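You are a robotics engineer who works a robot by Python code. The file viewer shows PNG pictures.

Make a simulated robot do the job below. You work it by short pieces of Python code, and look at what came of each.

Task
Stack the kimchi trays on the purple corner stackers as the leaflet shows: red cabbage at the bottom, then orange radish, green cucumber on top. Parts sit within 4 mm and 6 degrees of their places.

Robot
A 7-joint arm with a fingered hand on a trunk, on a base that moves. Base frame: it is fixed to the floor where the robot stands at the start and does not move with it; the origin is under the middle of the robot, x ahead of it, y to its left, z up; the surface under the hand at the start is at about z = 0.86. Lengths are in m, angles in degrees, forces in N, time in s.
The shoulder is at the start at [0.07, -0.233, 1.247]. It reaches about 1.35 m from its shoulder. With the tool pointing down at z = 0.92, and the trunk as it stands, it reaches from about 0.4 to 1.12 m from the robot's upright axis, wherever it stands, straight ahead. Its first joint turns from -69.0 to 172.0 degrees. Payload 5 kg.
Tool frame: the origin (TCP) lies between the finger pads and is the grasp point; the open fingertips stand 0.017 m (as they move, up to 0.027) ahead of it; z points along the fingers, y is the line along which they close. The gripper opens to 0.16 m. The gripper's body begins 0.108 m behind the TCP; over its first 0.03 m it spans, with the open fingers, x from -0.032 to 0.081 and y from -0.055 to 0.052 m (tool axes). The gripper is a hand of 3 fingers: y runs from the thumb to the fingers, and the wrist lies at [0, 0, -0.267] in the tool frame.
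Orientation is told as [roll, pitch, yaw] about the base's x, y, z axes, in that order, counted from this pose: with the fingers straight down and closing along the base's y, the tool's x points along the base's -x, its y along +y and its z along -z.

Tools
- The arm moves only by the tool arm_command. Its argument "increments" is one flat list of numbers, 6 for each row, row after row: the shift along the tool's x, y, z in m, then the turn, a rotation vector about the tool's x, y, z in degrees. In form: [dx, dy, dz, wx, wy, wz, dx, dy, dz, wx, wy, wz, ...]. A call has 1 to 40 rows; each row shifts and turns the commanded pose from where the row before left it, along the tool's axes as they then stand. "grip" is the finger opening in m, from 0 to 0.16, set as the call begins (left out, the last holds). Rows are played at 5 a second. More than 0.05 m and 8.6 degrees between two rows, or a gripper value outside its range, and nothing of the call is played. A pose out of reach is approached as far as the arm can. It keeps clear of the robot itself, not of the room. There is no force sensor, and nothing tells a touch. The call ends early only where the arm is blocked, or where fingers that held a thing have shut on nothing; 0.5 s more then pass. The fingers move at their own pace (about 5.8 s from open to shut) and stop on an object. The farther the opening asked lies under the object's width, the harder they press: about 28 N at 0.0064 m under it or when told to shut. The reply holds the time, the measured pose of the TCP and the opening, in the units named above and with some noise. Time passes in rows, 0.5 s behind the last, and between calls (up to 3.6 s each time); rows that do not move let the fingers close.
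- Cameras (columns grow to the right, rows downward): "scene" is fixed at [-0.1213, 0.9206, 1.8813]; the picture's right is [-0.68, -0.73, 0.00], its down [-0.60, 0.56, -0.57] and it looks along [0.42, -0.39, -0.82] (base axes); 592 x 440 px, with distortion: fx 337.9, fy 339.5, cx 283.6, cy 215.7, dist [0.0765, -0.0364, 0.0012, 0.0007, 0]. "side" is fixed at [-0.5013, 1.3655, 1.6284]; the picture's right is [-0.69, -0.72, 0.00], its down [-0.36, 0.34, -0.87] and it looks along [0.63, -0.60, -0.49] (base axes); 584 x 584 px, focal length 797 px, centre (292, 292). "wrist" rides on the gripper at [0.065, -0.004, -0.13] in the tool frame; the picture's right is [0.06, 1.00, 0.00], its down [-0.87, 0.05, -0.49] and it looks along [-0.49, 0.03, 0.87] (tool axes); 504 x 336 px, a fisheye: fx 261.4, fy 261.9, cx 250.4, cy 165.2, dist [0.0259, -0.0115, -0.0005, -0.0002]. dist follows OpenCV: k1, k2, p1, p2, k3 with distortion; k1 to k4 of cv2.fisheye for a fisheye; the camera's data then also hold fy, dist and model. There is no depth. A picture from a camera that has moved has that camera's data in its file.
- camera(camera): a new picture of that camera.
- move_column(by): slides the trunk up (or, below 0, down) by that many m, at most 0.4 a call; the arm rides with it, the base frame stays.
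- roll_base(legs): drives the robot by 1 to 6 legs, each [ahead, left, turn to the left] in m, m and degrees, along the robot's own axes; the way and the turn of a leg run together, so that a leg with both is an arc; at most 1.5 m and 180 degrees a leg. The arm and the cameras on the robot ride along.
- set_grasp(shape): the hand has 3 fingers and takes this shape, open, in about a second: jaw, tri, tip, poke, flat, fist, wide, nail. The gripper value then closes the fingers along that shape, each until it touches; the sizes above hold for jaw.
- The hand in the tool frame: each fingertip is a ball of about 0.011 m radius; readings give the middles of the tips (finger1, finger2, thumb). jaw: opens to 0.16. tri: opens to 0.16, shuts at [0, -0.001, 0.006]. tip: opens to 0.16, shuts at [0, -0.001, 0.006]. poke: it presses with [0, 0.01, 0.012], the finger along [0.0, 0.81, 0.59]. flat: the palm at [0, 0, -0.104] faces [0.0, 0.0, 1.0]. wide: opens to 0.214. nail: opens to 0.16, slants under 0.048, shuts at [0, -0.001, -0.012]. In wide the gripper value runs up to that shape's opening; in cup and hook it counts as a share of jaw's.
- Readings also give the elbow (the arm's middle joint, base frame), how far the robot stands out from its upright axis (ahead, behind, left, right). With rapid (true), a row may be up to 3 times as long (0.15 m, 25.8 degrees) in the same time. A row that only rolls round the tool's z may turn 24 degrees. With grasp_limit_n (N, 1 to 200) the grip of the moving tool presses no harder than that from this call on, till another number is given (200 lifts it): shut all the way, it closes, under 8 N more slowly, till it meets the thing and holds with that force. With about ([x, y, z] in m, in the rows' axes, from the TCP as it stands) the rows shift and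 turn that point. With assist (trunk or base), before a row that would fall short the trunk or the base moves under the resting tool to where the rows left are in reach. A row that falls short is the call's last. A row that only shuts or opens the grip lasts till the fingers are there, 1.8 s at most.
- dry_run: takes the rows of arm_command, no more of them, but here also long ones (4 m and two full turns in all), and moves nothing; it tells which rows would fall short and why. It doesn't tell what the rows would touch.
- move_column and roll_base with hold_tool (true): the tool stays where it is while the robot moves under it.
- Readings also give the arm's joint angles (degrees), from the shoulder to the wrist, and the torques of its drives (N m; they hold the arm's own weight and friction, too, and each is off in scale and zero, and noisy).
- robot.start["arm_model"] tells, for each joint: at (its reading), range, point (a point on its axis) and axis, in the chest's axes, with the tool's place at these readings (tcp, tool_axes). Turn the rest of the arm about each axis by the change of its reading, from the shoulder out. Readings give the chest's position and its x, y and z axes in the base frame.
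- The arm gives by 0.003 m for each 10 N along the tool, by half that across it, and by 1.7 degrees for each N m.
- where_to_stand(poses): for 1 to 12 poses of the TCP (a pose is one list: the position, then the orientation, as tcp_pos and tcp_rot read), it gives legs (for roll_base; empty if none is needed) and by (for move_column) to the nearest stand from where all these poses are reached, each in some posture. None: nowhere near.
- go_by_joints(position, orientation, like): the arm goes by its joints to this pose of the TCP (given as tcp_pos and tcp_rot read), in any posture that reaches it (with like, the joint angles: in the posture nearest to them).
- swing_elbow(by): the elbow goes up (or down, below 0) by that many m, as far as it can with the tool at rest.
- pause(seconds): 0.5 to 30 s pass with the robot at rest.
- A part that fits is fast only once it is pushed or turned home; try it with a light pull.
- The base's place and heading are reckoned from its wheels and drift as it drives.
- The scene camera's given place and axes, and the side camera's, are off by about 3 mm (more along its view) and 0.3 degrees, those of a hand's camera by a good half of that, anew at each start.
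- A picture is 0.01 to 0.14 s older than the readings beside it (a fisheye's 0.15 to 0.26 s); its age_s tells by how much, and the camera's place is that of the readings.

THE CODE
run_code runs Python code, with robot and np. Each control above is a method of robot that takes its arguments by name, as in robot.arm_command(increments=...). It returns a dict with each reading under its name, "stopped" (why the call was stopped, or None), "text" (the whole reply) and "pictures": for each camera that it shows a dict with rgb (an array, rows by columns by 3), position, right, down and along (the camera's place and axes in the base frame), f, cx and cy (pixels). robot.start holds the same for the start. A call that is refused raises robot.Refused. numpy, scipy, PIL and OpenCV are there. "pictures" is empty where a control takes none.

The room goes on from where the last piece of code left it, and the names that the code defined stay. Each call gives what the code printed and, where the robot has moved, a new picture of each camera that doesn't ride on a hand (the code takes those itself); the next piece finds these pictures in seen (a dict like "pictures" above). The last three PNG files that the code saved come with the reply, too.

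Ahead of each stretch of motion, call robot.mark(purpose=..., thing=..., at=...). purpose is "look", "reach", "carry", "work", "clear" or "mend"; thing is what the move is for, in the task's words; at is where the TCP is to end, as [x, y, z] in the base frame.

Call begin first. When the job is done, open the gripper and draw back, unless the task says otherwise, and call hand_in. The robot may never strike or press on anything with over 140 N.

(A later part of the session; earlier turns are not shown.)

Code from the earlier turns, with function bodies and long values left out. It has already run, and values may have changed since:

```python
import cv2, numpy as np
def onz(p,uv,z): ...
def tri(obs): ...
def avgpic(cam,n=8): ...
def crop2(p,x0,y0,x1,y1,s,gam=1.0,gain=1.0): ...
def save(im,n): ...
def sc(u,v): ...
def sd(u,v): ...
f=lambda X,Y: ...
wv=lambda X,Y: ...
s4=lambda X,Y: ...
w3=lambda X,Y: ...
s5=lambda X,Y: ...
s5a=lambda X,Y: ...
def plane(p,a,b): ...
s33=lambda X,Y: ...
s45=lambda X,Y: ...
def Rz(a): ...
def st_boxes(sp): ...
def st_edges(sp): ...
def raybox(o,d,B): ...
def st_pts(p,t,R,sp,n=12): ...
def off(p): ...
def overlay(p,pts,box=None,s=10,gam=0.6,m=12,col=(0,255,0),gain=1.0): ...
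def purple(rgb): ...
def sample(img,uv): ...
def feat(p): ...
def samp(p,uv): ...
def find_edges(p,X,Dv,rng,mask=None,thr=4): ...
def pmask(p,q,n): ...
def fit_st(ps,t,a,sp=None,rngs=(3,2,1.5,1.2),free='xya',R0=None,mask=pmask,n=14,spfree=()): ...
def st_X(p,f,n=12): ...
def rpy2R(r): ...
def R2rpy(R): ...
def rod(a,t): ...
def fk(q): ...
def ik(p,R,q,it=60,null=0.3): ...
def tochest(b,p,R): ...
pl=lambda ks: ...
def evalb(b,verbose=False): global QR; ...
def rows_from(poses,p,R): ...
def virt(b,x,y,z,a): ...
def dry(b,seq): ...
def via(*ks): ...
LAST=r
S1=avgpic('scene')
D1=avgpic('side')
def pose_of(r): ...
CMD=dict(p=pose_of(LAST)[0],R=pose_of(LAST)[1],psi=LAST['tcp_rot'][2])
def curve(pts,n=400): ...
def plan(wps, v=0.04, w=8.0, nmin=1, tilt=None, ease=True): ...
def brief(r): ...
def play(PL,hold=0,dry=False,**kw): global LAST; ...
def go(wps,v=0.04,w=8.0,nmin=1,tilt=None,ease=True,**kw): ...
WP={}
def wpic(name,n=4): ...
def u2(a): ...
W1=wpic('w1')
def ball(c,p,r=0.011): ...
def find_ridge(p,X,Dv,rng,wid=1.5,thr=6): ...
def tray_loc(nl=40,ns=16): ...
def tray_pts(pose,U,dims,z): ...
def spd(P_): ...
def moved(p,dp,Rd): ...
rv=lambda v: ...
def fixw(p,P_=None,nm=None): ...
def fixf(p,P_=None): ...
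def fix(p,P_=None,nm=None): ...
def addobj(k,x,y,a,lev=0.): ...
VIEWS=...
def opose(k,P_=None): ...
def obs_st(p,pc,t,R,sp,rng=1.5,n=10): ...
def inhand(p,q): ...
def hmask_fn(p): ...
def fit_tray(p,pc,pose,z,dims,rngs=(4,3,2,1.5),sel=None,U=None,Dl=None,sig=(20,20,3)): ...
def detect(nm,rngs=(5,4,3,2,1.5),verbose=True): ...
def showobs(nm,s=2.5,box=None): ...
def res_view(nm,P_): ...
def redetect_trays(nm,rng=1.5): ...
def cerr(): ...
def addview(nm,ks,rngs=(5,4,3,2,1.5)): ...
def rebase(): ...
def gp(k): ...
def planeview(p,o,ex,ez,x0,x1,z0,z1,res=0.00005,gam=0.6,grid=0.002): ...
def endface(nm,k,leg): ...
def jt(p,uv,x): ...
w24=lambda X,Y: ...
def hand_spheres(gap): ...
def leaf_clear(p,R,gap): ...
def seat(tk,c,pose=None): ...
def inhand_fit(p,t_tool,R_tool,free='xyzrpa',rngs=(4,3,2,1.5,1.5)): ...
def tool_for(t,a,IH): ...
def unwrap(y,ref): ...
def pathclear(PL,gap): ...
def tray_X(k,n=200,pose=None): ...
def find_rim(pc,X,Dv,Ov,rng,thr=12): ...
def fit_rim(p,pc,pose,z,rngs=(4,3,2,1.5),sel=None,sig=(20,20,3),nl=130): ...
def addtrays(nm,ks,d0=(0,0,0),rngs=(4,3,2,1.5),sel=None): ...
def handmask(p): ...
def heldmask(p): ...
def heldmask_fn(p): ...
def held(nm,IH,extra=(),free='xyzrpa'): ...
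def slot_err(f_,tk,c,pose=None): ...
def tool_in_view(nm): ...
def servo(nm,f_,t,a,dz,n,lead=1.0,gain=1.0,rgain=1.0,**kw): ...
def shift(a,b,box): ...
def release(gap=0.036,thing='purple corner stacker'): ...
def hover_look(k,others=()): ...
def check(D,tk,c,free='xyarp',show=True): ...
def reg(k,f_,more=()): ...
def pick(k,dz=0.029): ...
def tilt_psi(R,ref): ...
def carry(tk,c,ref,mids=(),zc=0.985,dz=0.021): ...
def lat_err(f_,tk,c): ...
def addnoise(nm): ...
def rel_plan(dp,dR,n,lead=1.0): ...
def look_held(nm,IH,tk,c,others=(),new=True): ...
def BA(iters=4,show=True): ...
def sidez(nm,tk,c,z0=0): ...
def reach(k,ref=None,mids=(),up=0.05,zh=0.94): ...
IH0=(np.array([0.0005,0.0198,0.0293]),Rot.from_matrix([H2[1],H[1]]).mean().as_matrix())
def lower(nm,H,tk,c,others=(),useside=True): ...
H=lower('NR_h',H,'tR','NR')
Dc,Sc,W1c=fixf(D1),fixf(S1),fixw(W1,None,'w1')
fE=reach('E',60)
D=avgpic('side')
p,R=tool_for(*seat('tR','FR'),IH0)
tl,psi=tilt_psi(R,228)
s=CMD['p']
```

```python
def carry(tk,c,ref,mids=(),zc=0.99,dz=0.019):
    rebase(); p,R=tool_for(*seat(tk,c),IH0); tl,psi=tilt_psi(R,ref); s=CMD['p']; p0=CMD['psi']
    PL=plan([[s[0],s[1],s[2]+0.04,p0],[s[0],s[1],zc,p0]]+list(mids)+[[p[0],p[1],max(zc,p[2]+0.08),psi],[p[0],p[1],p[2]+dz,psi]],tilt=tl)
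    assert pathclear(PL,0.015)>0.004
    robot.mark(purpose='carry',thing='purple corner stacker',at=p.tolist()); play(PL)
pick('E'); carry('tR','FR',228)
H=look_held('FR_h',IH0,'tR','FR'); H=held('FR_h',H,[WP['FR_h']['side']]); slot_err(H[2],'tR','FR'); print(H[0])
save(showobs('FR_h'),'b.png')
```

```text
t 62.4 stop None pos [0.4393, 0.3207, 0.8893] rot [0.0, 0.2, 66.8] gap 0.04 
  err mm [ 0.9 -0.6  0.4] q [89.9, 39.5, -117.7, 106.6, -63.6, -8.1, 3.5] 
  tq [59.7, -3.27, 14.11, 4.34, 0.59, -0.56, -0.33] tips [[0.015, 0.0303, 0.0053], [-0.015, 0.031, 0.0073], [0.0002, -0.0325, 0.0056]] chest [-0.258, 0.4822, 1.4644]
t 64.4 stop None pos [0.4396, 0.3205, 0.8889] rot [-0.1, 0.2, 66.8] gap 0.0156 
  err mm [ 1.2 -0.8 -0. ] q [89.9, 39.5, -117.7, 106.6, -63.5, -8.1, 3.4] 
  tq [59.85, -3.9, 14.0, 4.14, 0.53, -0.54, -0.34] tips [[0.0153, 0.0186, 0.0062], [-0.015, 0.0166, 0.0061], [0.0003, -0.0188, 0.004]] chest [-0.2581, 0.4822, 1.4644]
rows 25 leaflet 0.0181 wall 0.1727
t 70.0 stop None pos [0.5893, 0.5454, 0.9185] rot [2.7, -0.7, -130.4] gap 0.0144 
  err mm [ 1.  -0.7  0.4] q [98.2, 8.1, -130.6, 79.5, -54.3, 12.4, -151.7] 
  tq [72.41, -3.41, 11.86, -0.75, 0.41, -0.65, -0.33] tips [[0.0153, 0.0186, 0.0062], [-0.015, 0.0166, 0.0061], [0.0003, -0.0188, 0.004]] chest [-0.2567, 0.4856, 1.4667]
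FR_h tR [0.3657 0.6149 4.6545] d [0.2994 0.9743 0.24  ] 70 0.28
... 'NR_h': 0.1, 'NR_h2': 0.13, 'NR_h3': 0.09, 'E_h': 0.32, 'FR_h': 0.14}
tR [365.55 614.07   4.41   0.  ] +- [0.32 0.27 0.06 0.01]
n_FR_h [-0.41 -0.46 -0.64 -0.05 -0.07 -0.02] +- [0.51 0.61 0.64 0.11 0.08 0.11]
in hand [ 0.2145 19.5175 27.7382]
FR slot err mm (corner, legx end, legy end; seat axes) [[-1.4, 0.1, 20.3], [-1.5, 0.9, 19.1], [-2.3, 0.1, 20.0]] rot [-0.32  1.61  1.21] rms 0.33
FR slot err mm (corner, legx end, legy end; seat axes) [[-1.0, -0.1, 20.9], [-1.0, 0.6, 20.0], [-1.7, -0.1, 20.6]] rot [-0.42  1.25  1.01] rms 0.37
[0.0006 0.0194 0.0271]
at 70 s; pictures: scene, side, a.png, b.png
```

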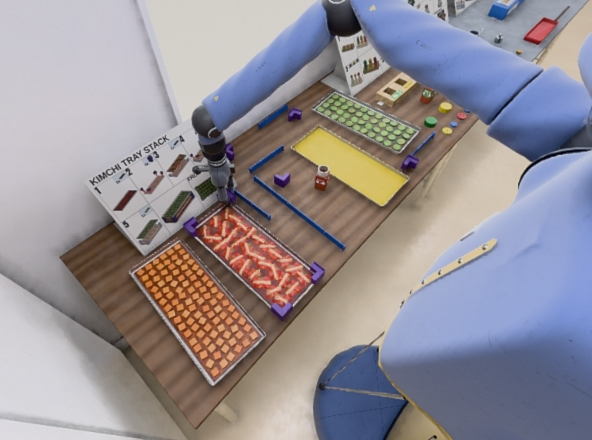

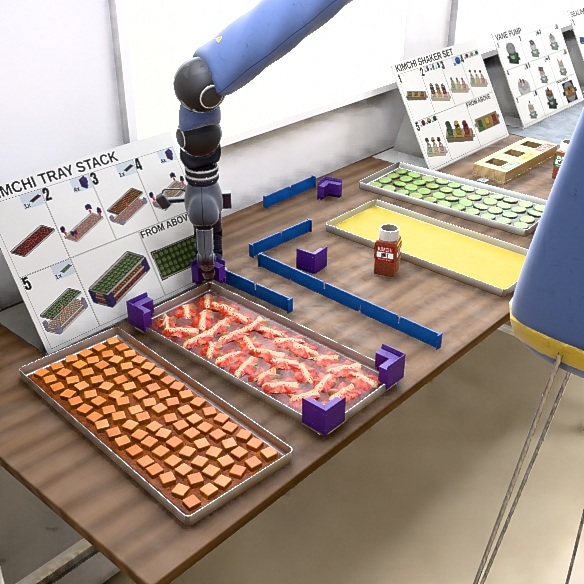

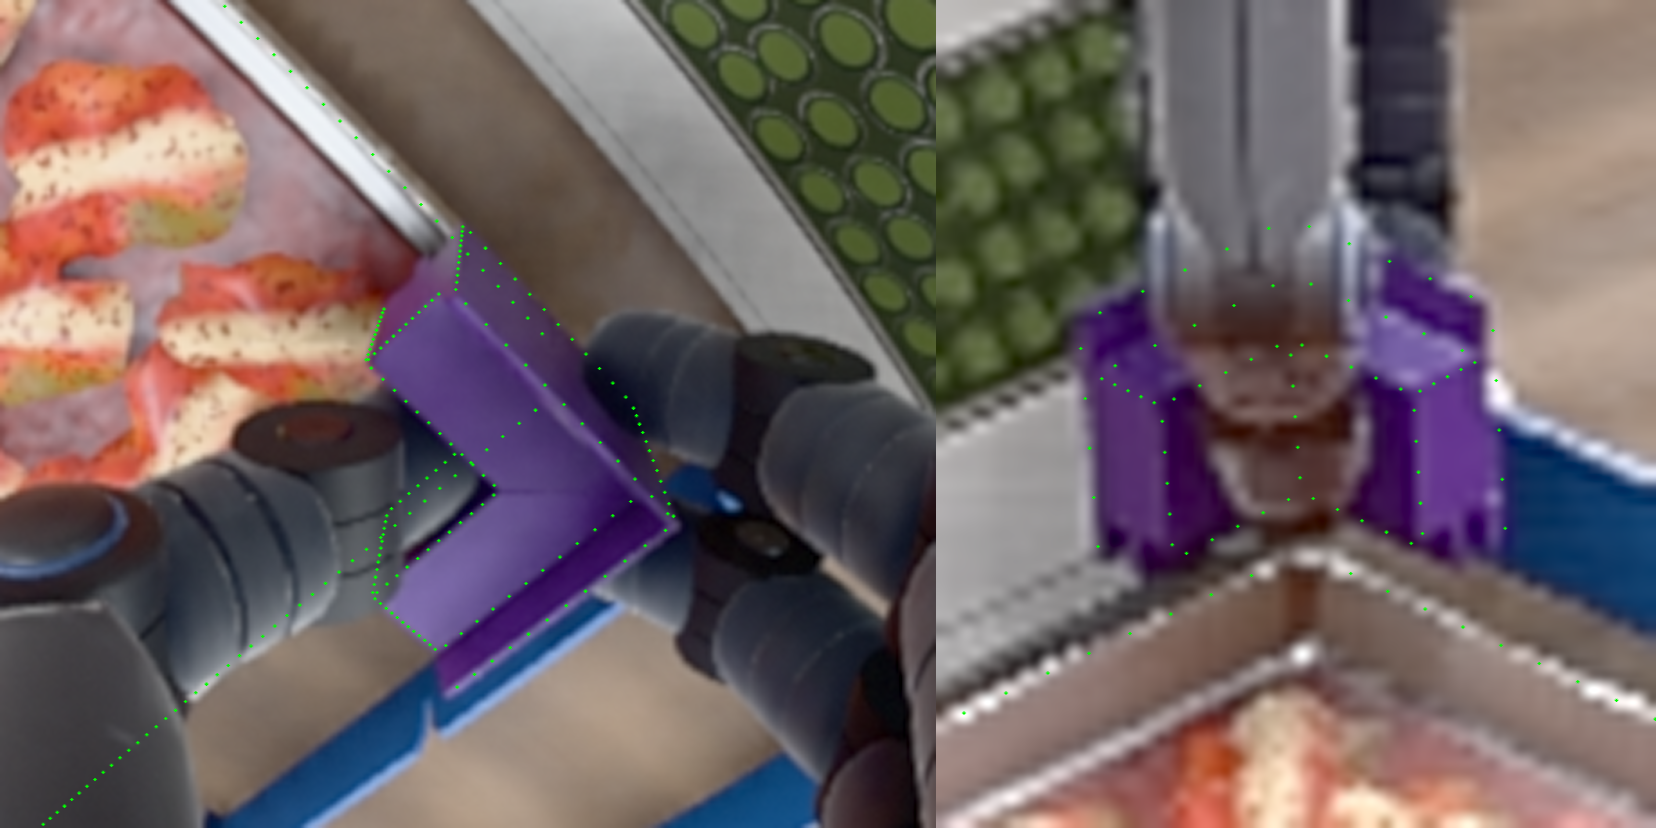

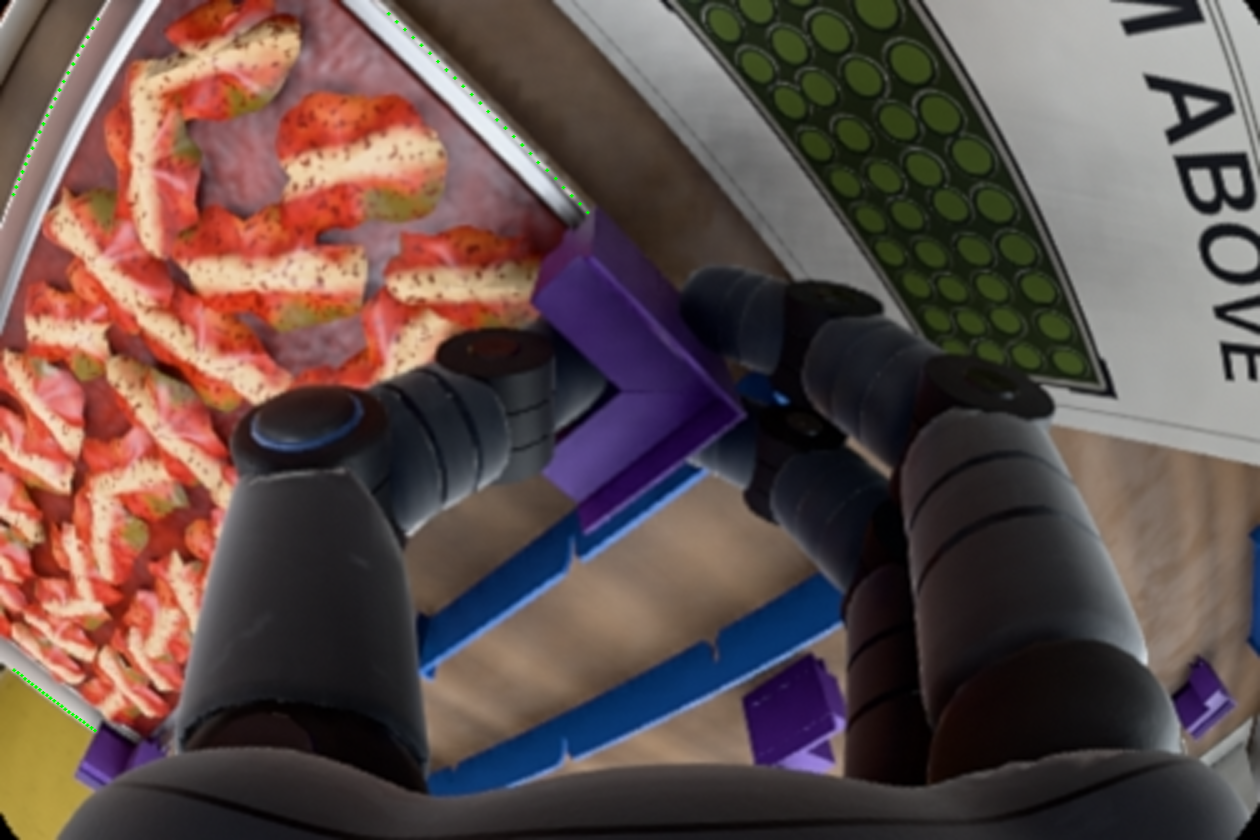

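```python
H=lower('FR_h',H,'tR','FR',useside=False)
```

```text
servo mm [ 0.1  0.6 -8.6] deg [ 0.97  0.41 -0.81]
t 71.0 stop None pos [0.5895, 0.5469, 0.9114] rot [1.7, -0.2, -131.3] gap 0.0144 
  err mm [0.1 0.9 1.5] q [97.4, 8.5, -130.3, 79.0, -53.5, 12.4, -151.4] 
  tq [74.14, -2.82, 12.2, -0.83, 0.56, -0.73, -0.36] tips [[0.0153, 0.0186, 0.0062], [-0.015, 0.0166, 0.0061], [0.0003, -0.0188, 0.004]] chest [-0.2564, 0.4858, 1.4667]
FR_h2 tR [0.366  0.614  4.4022] d [ 0.41   -0.0711 -0.0075] 70 0.26
...NR_h2': 0.13, 'NR_h3': 0.09, 'E_h': 0.32, 'FR_h': 0.14, 'FR_h2': 0.11}
tR [365.56 614.09   4.41   0.  ] +- [0.29 0.26 0.06 0.01]
n_FR_h2 [-0.03 -0.15  0.35 -0.02  0.08  0.01] +- [0.45 0.6  0.63 0.11 0.08 0.11]
in hand [ 0.61   19.3638 29.3948]
FR slot err mm (corner, legx end, legy end; seat axes) [[1.1, -0.2, 12.3], [1.1, -0.1, 12.4], [1.0, -0.2, 12.4]] rot [ 0.11 -0.13  0.14] rms 0.38
servo mm [ -0.1  -0.7 -13.9] deg [-0.06 -0.06 -0.07]
t 72.4 stop None pos [0.5888, 0.5463, 0.8975] rot [1.7, -0.1, -131.3] gap 0.0153 
  err mm [-0.6  0.1 -0. ] q [96.5, 8.4, -130.6, 78.5, -53.0, 11.9, -151.6] 
  tq [69.92, -1.95, 10.49, -0.28, -0.09, -0.59, -0.32] tips [[0.0153, 0.0186, 0.0062], [-0.0153, 0.0156, 0.0063], [0.0003, -0.0188, 0.004]] chest [-0.2567, 0.486, 1.4668]
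FR_h3 tR [0.3651 0.6132 4.6167] d [-0.4272 -0.8698  0.2067] 68 0.22
...NR_h3': 0.09, 'E_h': 0.33, 'FR_h': 0.14, 'FR_h2': 0.11, 'FR_h3': 0.12}
tR [365.51 614.05   4.41   0.  ] +- [0.27 0.25 0.06 0.01]
n_FR_h3 [ 0.31  0.18 -0.65 -0.02  0.05 -0.02] +- [0.4  0.52 0.39 0.11 0.07 0.11]
in hand [-0.9008 18.8688 27.2015]
FR slot err mm (corner, legx end, legy end; seat axes) [[0.3, 1.5, -0.5], [0.3, 1.5, -0.3], [0.4, 1.5, -0.5]] rot [ 0.03 -0.36 -0.06] rms 0.39
side z -0.12
at 72 s; pictures: scene, side, a.png
```

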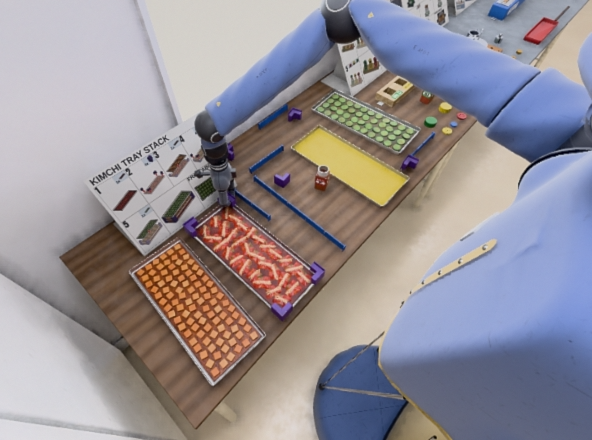

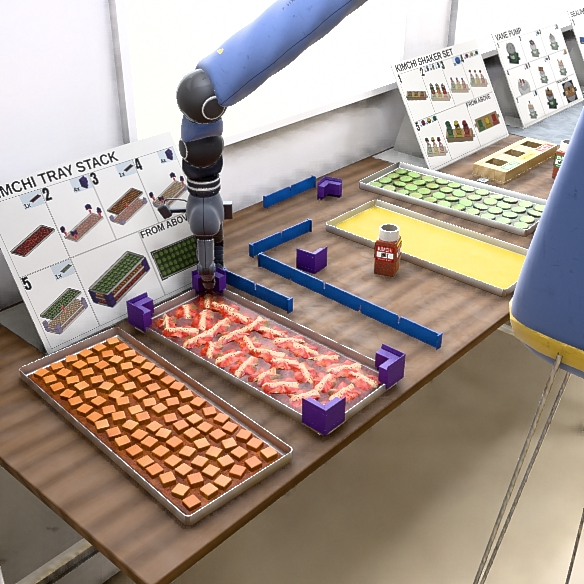

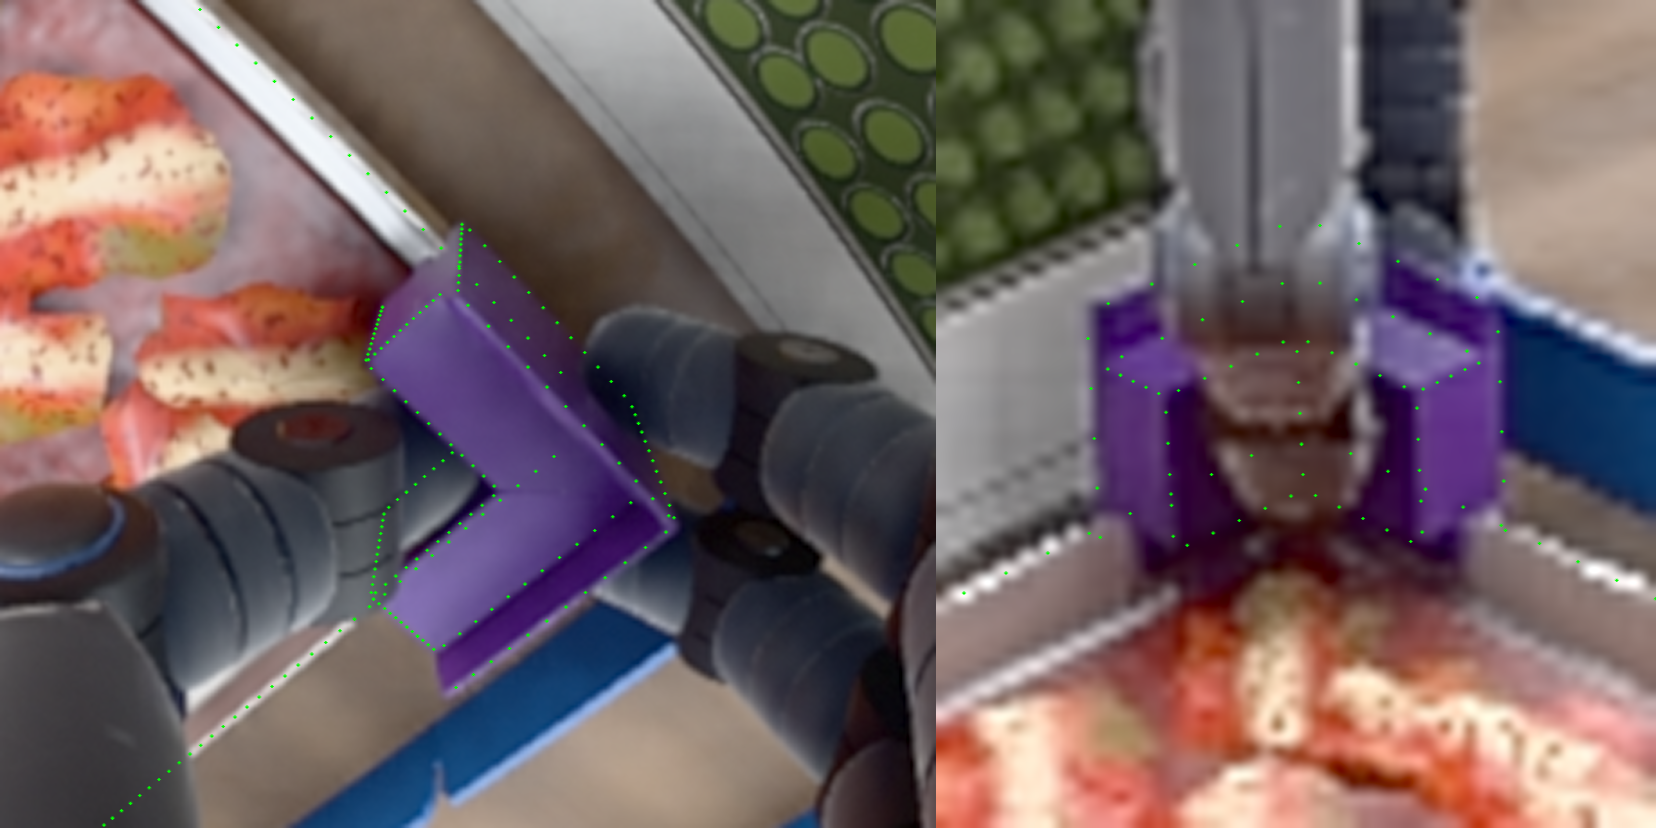

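```python
print(leaf_clear(*pose_of(LAST),0.034))
release(0.031)
rebase(); c=CMD['p']; p0=CMD['psi']
robot.mark(purpose='clear',thing='purple corner stacker',at=[c[0]-0.012,c[1]+0.012,c[2]+0.075])
PL=plan([[c[0],c[1],c[2]+0.04,p0],[c[0],c[1],c[2]+0.06,p0],[c[0]-0.012,c[1]+0.012,c[2]+0.075,p0]],v=0.03); assert pathclear(PL,0.034)>0.002; play(PL)
rebase(); t,a=opose('tO'); c=CMD['p']; print(t,a)
robot.mark(purpose='reach',thing='orange radish tray',at=[t[0],t[1],0.87])
go([[c[0]-0.06,c[1]+0.06,1.02,CMD['psi']-8],[t[0]+0.01,t[1]-0.02,1.02,a+180],[t[0],t[1],0.975,a+180]],nmin=20,tilt=[0,0],grip=0.16)
LAST=robot.set_grasp(shape='wide'); brief(LAST)
W=wpic('O_h'); addtrays('O_h',['tO','tR'],rngs=(4,3,2,1.5)); BA(3,['tO','tR','td','zt','n_O_h'])
save(showobs('O_h'),'a.png')
D=avgpic('side'); save(np.hstack([check(D,'tR',c) for c in('FL','NL','NR','FR')]),'b.png'); save(crop2(D,50,200,260,400,5),'c.png')
```

```text
(np.float64(0.0028), 5, np.float64(0.1689))
t 73.5 stop None pos [0.5892, 0.5458, 0.898] rot [1.7, -0.2, -131.3] gap 0.0327 
  err mm [ 0.4 -0.5 -2. ] q [96.5, 8.4, -130.6, 78.5, -53.0, 12.0, -151.6] 
  tq [74.37, -3.76, 12.27, -0.89, 0.44, -0.65, -0.32] tips [[0.0151, 0.0261, 0.0054], [-0.0145, 0.0257, 0.0063], [0.0008, -0.0277, 0.004]] chest [-0.2565, 0.4857, 1.4667]
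rows 6 leaflet 0.005 wall 0.1685
t 75.1 stop None pos [0.5767, 0.5591, 0.9737] rot [1.6, -0.5, -131.2] gap 0.0333 
  err mm [-0.5  1.3  0.7] q [101.8, 9.2, -128.1, 83.2, -56.6, 14.0, -149.2] 
  tq [72.93, -2.4, 12.62, -1.24, 0.39, -0.48, -0.36] tips [[0.0151, 0.0261, 0.0054], [-0.0145, 0.0257, 0.0063], [0.0008, -0.0277, 0.004]] chest [-0.2565, 0.4859, 1.4667]
[0.354  0.8522 0.8601] 0.30414787326070686
t 80.0 stop None pos [0.3549, 0.8518, 0.9748] rot [0.0, 0.1, -179.9] gap 0.1595 
  err mm [ 0.9 -0.4 -0.2] q [93.9, -11.3, -111.5, 83.3, -68.4, 5.9, -80.0] 
  tq [63.35, -1.7, 14.6, 1.2, 0.56, -0.65, -0.36] tips [[0.0155, 0.09, 0.006], [-0.0149, 0.0897, 0.0071], [-0.0006, -0.0918, 0.0052]] chest [-0.2569, 0.487, 1.4669]
t 80.9 stop None pos [0.3549, 0.8517, 0.9749] rot [0.0, 0.2, -179.9] gap 0.2134 
  err mm [ 0.9 -0.5 -0.1] q [93.9, -11.3, -111.5, 83.3, -68.4, 5.9, -80.0] 
  tq [63.09, -2.17, 14.26, 0.87, 0.49, -0.63, -0.35] tips [[0.0145, 0.1179, -0.0115], [-0.0155, 0.1167, -0.0106], [0.0001, -0.1186, -0.0151]] chest [-0.2569, 0.4869, 1.4669]
O_h tO [0.3557 0.8535 0.3014] d [ 1.7096  1.3088 -0.0027] 227 0.09
O_h tR [0.3663 0.6156 4.2808] d [ 0.7649  1.5732 -0.129 ] 106 0.07
... 'E_h': 0.33, 'FR_h': 0.15, 'FR_h2': 0.11, 'FR_h3': 0.12, 'O_h': 0.16}
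zt [860.08] +- [2.4]
td [453.33 188.45  19.52] +- [0.43 0.18 0.33]
tR [365.59 614.19   4.38   0.  ] +- [0.25 0.23 0.05 0.01]
tO [354.13 852.38   0.31  -0.  ] +- [0.37 0.35 0.05 0.01]
n_O_h [-0.44 -0.78  0.06 -0.04  0.06  0.03] +- [0.62 0.5  0.3  0.07 0.07 0.06]
FL slot err mm (corner, legx end, legy end; seat axes) [[-0.6, 0.6, -0.1], [-0.6, 1.1, -0.4], [-1.1, 0.6, -0.3]] rot [-0.33  0.48  0.7 ] rms 0.28
NL slot err mm (corner, legx end, legy end; seat axes) [[0.2, 1.0, -0.1], [0.1, 0.3, -0.4], [0.8, 0.9, -0.3]] rot [-0.34  0.52 -0.86] rms 0.31
NR slot err mm (corner, legx end, legy end; seat axes) [[1.3, 0.7, -0.0], [1.3, 0.7, 0.1], [1.3, 0.7, -0.4]] rot [-0.56 -0.18  0.02] rms 0.23
FR slot err mm (corner, legx end, legy end; seat axes) [[-1.0, 0.5, -0.1], [-1.0, -0.1, -0.5], [-0.5, 0.5, -0.1]] rot [-0.07  0.59 -0.83] rms 0.19
at 81 s; pictures: scene, side, a.png, c.png
```

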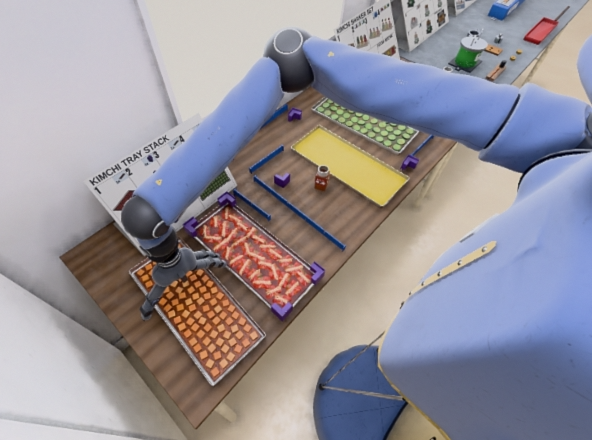

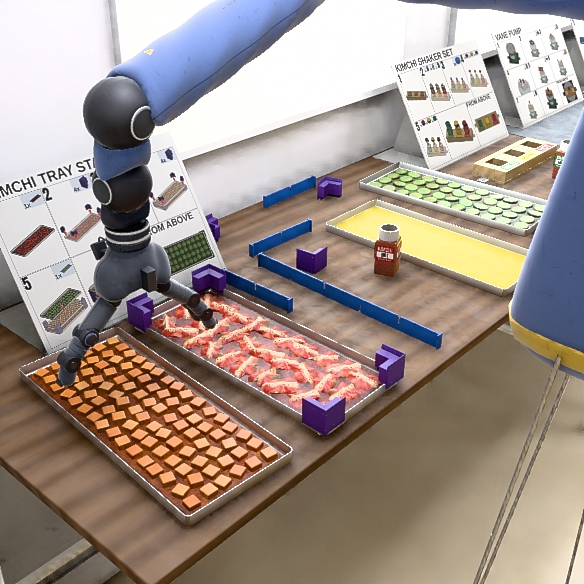

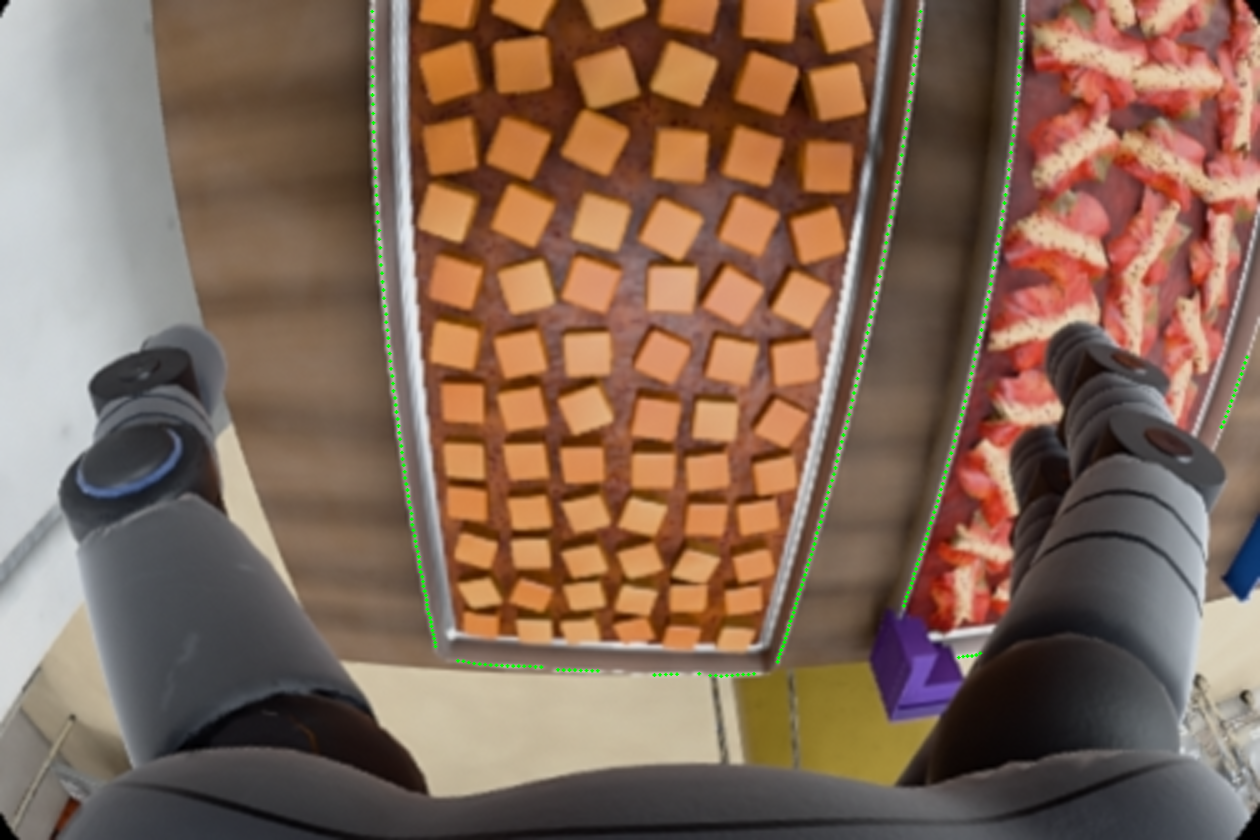

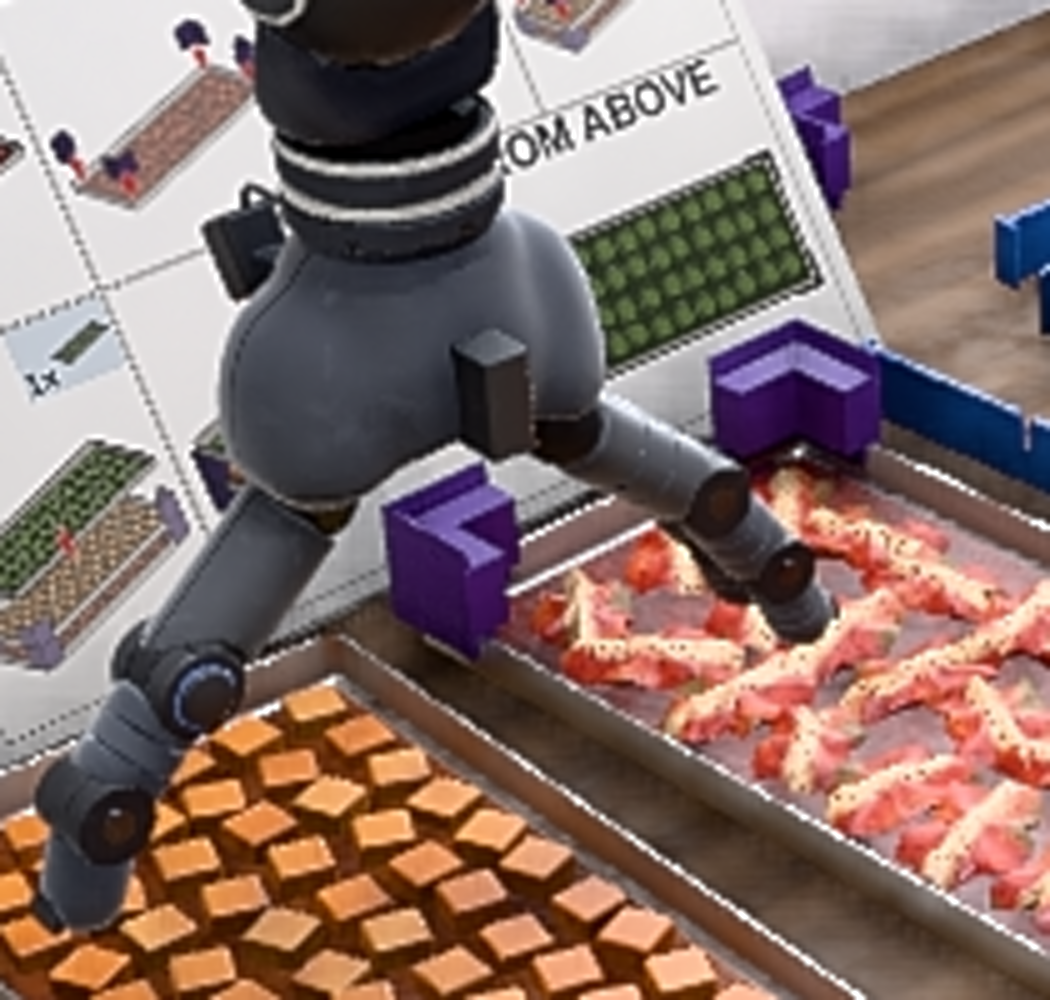

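```python
rebase(); t,a=opose('tO'); tp,_=tool_in_view('O_h'); g=t+0.5*(CMD['p']-tp)
go([[g[0],g[1],0.93,a+180],[g[0],g[1],0.884,a+180]],v=0.025,tilt=[-0.5,0],grip=0.202)
W=wpic('O_h2'); addtrays('O_h2',['tO','tR'],rngs=(4,3,2,1.5)); BA(3,['tO','zt','n_O_h2'])
save(showobs('O_h2'),'a.png')
D=avgpic('side'); tp,tR=pose_of(LAST); T=[tp+tR@t for t in LAST['fingertips']]; print(np.array(T))
Dc=fixf(D); save(np.hstack([overlay(Dc,ball(T[2],Dc),m=35,s=11,gam=.8),overlay(Dc,np.vstack([ball(c,Dc) for c in T[:2]]),m=35,s=11,gam=.8)]),'b.png')
```

```text
t 82.7 stop None pos [0.3531, 0.852, 0.8814] rot [0.6, -0.2, -179.5] gap 0.2016 
  err mm [-1.3 -0.8 -2.6] q [87.8, -13.6, -116.9, 77.7, -64.3, 3.2, -83.0] 
  tq [63.2, -4.66, 14.19, 1.78, 0.57, -0.63, -0.33] tips [[0.0152, 0.1119, -0.0084], [-0.0148, 0.1101, -0.0079], [0.0001, -0.1131, -0.0105]] chest [-0.2574, 0.4877, 1.4678]
O_h2 tO [0.3482 0.8525 0.7754] d [-5.9043  0.1627  0.4677] 64 0.2
O_h2 tR [0.3664 0.6163 1.9334] d [ 0.8459  2.1151 -2.4458] 9 0.26
..., 'FR_h': 0.14, 'FR_h2': 0.11, 'FR_h3': 0.1, 'O_h': 0.16, 'O_h2': 0.8}
zt [860.17] +- [2.39]
tO [353.96 852.41   0.34  -0.  ] +- [0.36 0.32 0.05 0.01]
n_O_h2 [ 0.65 -0.32 -0.97 -0.08  0.16 -0.24] +- [0.78 0.49 0.35 0.1  0.1  0.09]
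[[0.3693 0.7403 0.8909]
 [0.3393 0.7419 0.8905]
 [0.3522 0.9652 0.8907]]
at 83 s; pictures: scene, side, a.png, b.png
```

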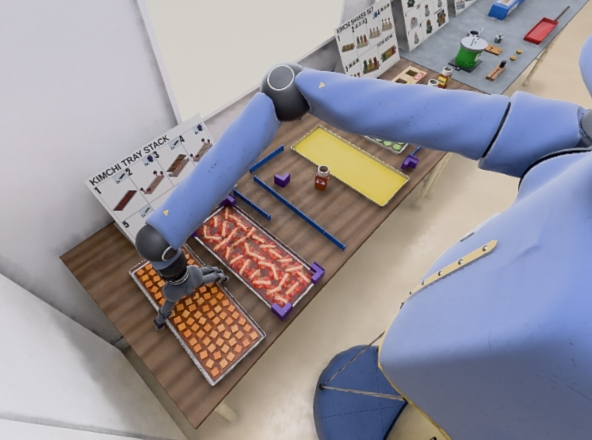

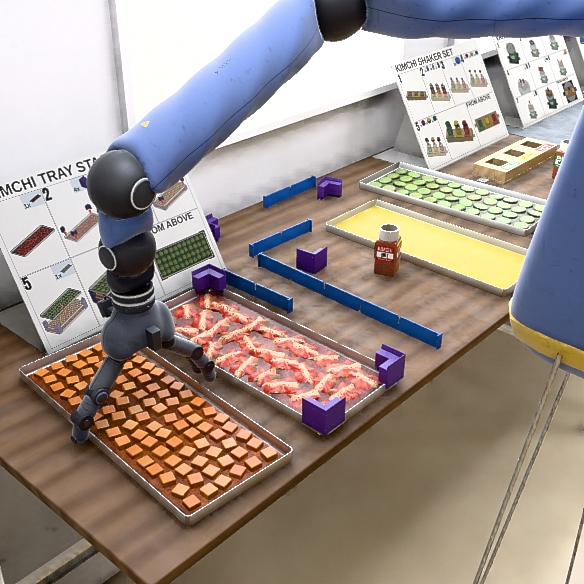

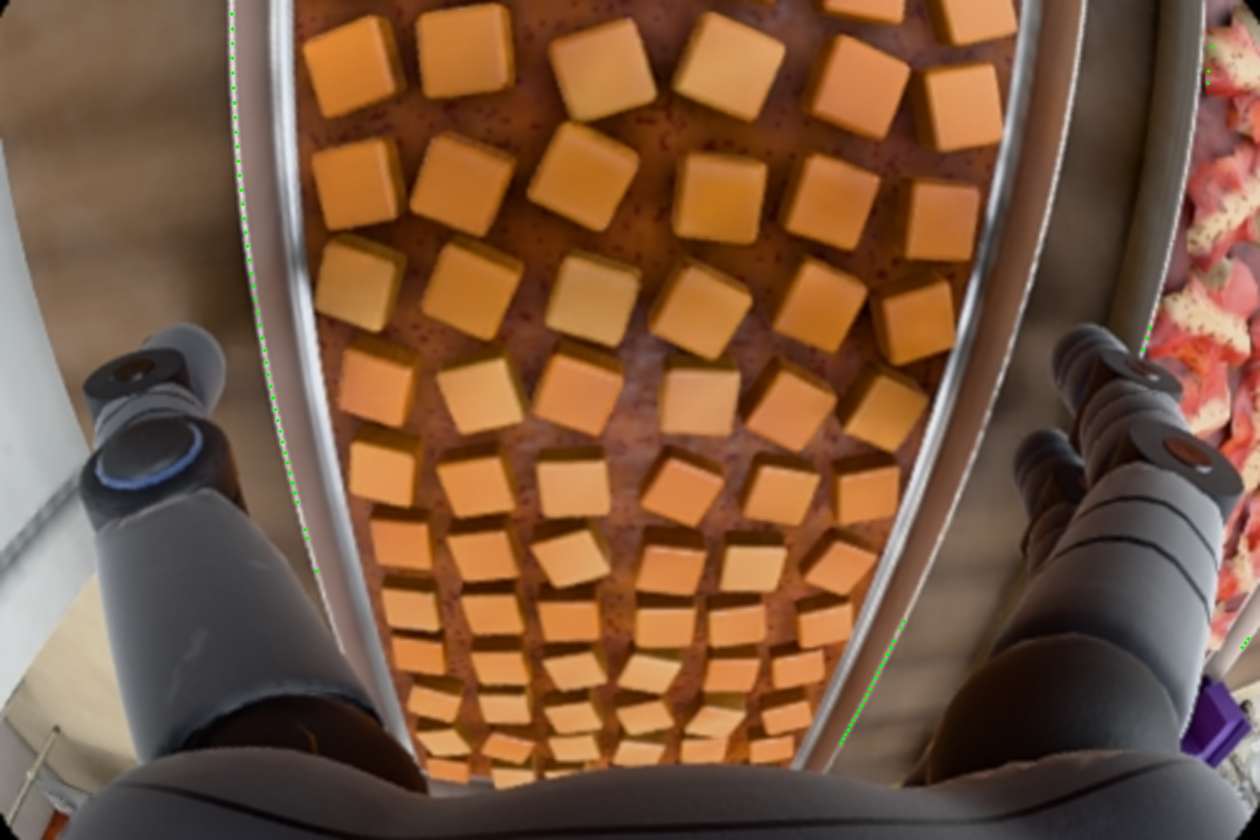

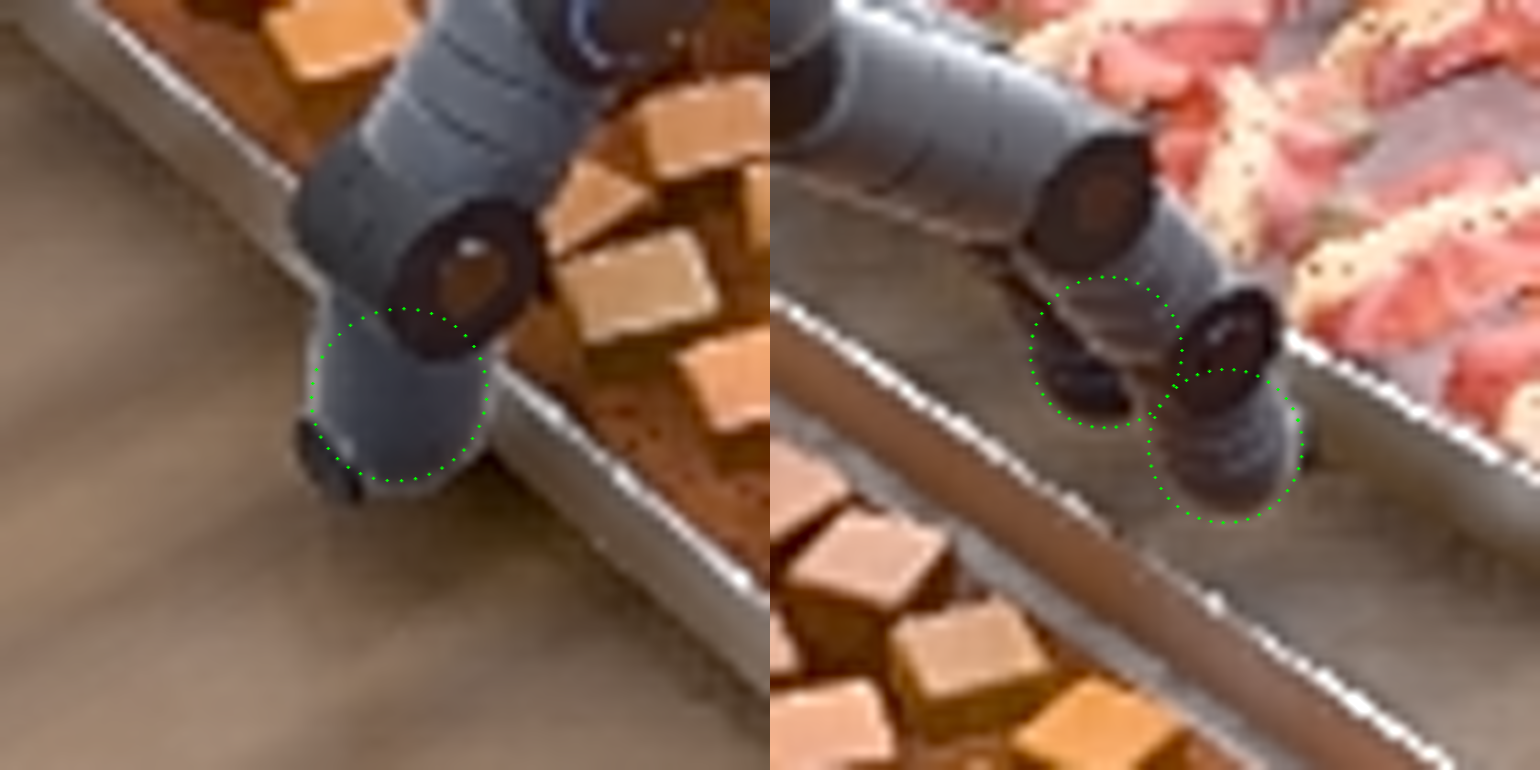

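```python
del VIEWS['O_h2']; BA(2,['tO'])
rebase(); t,a=opose('tO'); c=CMD['p']
play(rel_plan(np.array([t[0]-c[0],0.0,0.8682-c[2]]),rpy2R([0,0,a+180])@CMD['R'].T,4))
Wa=wpic('O_g0')
play([],hold=4,grip=0.17,grasp_limit_n=40)
W=wpic('O_g'); D=avgpic('side'); W['side']=D; tp,tR=pose_of(LAST); T=[tp+tR@t for t in LAST['fingertips']]; print(np.array(T))
save(overlay(fixw(W),tray_X('tO',100),box=(0,0,504,336),s=2.5,gam=0.9),'a.png')
Dc=fixf(D); save(np.hstack([overlay(Dc,ball(T[2],Dc),m=35,s=11,gam=.8),overlay(Dc,np.vstack([ball(c,Dc) for c in T[:2]]),m=35,s=11,gam=.8)]),'b.png')
```

```text
... 'E_h': 0.32, 'FR_h': 0.15, 'FR_h2': 0.11, 'FR_h3': 0.12, 'O_h': 0.16}
tO [354.14 852.38   0.31  -0.  ] +- [0.37 0.35 0.05 0.01]
t 83.8 stop None pos [0.3549, 0.8522, 0.8698] rot [0.3, 0.2, -179.8] gap 0.2016 
  err mm [0.8 0.2 1.6] q [86.8, -13.6, -117.5, 77.1, -63.5, 2.4, -83.0] 
  tq [62.92, -5.63, 13.56, 1.33, 0.51, -0.62, -0.36] tips [[0.0152, 0.1119, -0.0084], [-0.0148, 0.1101, -0.0079], [0.0001, -0.1131, -0.0105]] chest [-0.2576, 0.4877, 1.4678]
t 85.4 stop None pos [0.3545, 0.8516, 0.8697] rot [0.2, 0.2, -179.8] gap 0.1897 
  err mm [ 0.4 -0.4  1.5] q [86.9, -13.6, -117.4, 77.2, -63.5, 2.4, -83.0] 
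  tq [60.9, -5.52, 13.19, 1.53, 0.53, -0.57, -0.36] tips [[0.0145, 0.1042, -0.0027], [-0.0151, 0.1043, -0.0024], [0.0004, -0.1046, -0.0037]] chest [-0.2578, 0.4875, 1.4678]
[[0.3694 0.7475 0.8728]
 [0.3398 0.7473 0.8724]
 [0.3545 0.9562 0.873 ]]
at 85 s; pictures: scene, side, a.png, b.png
```

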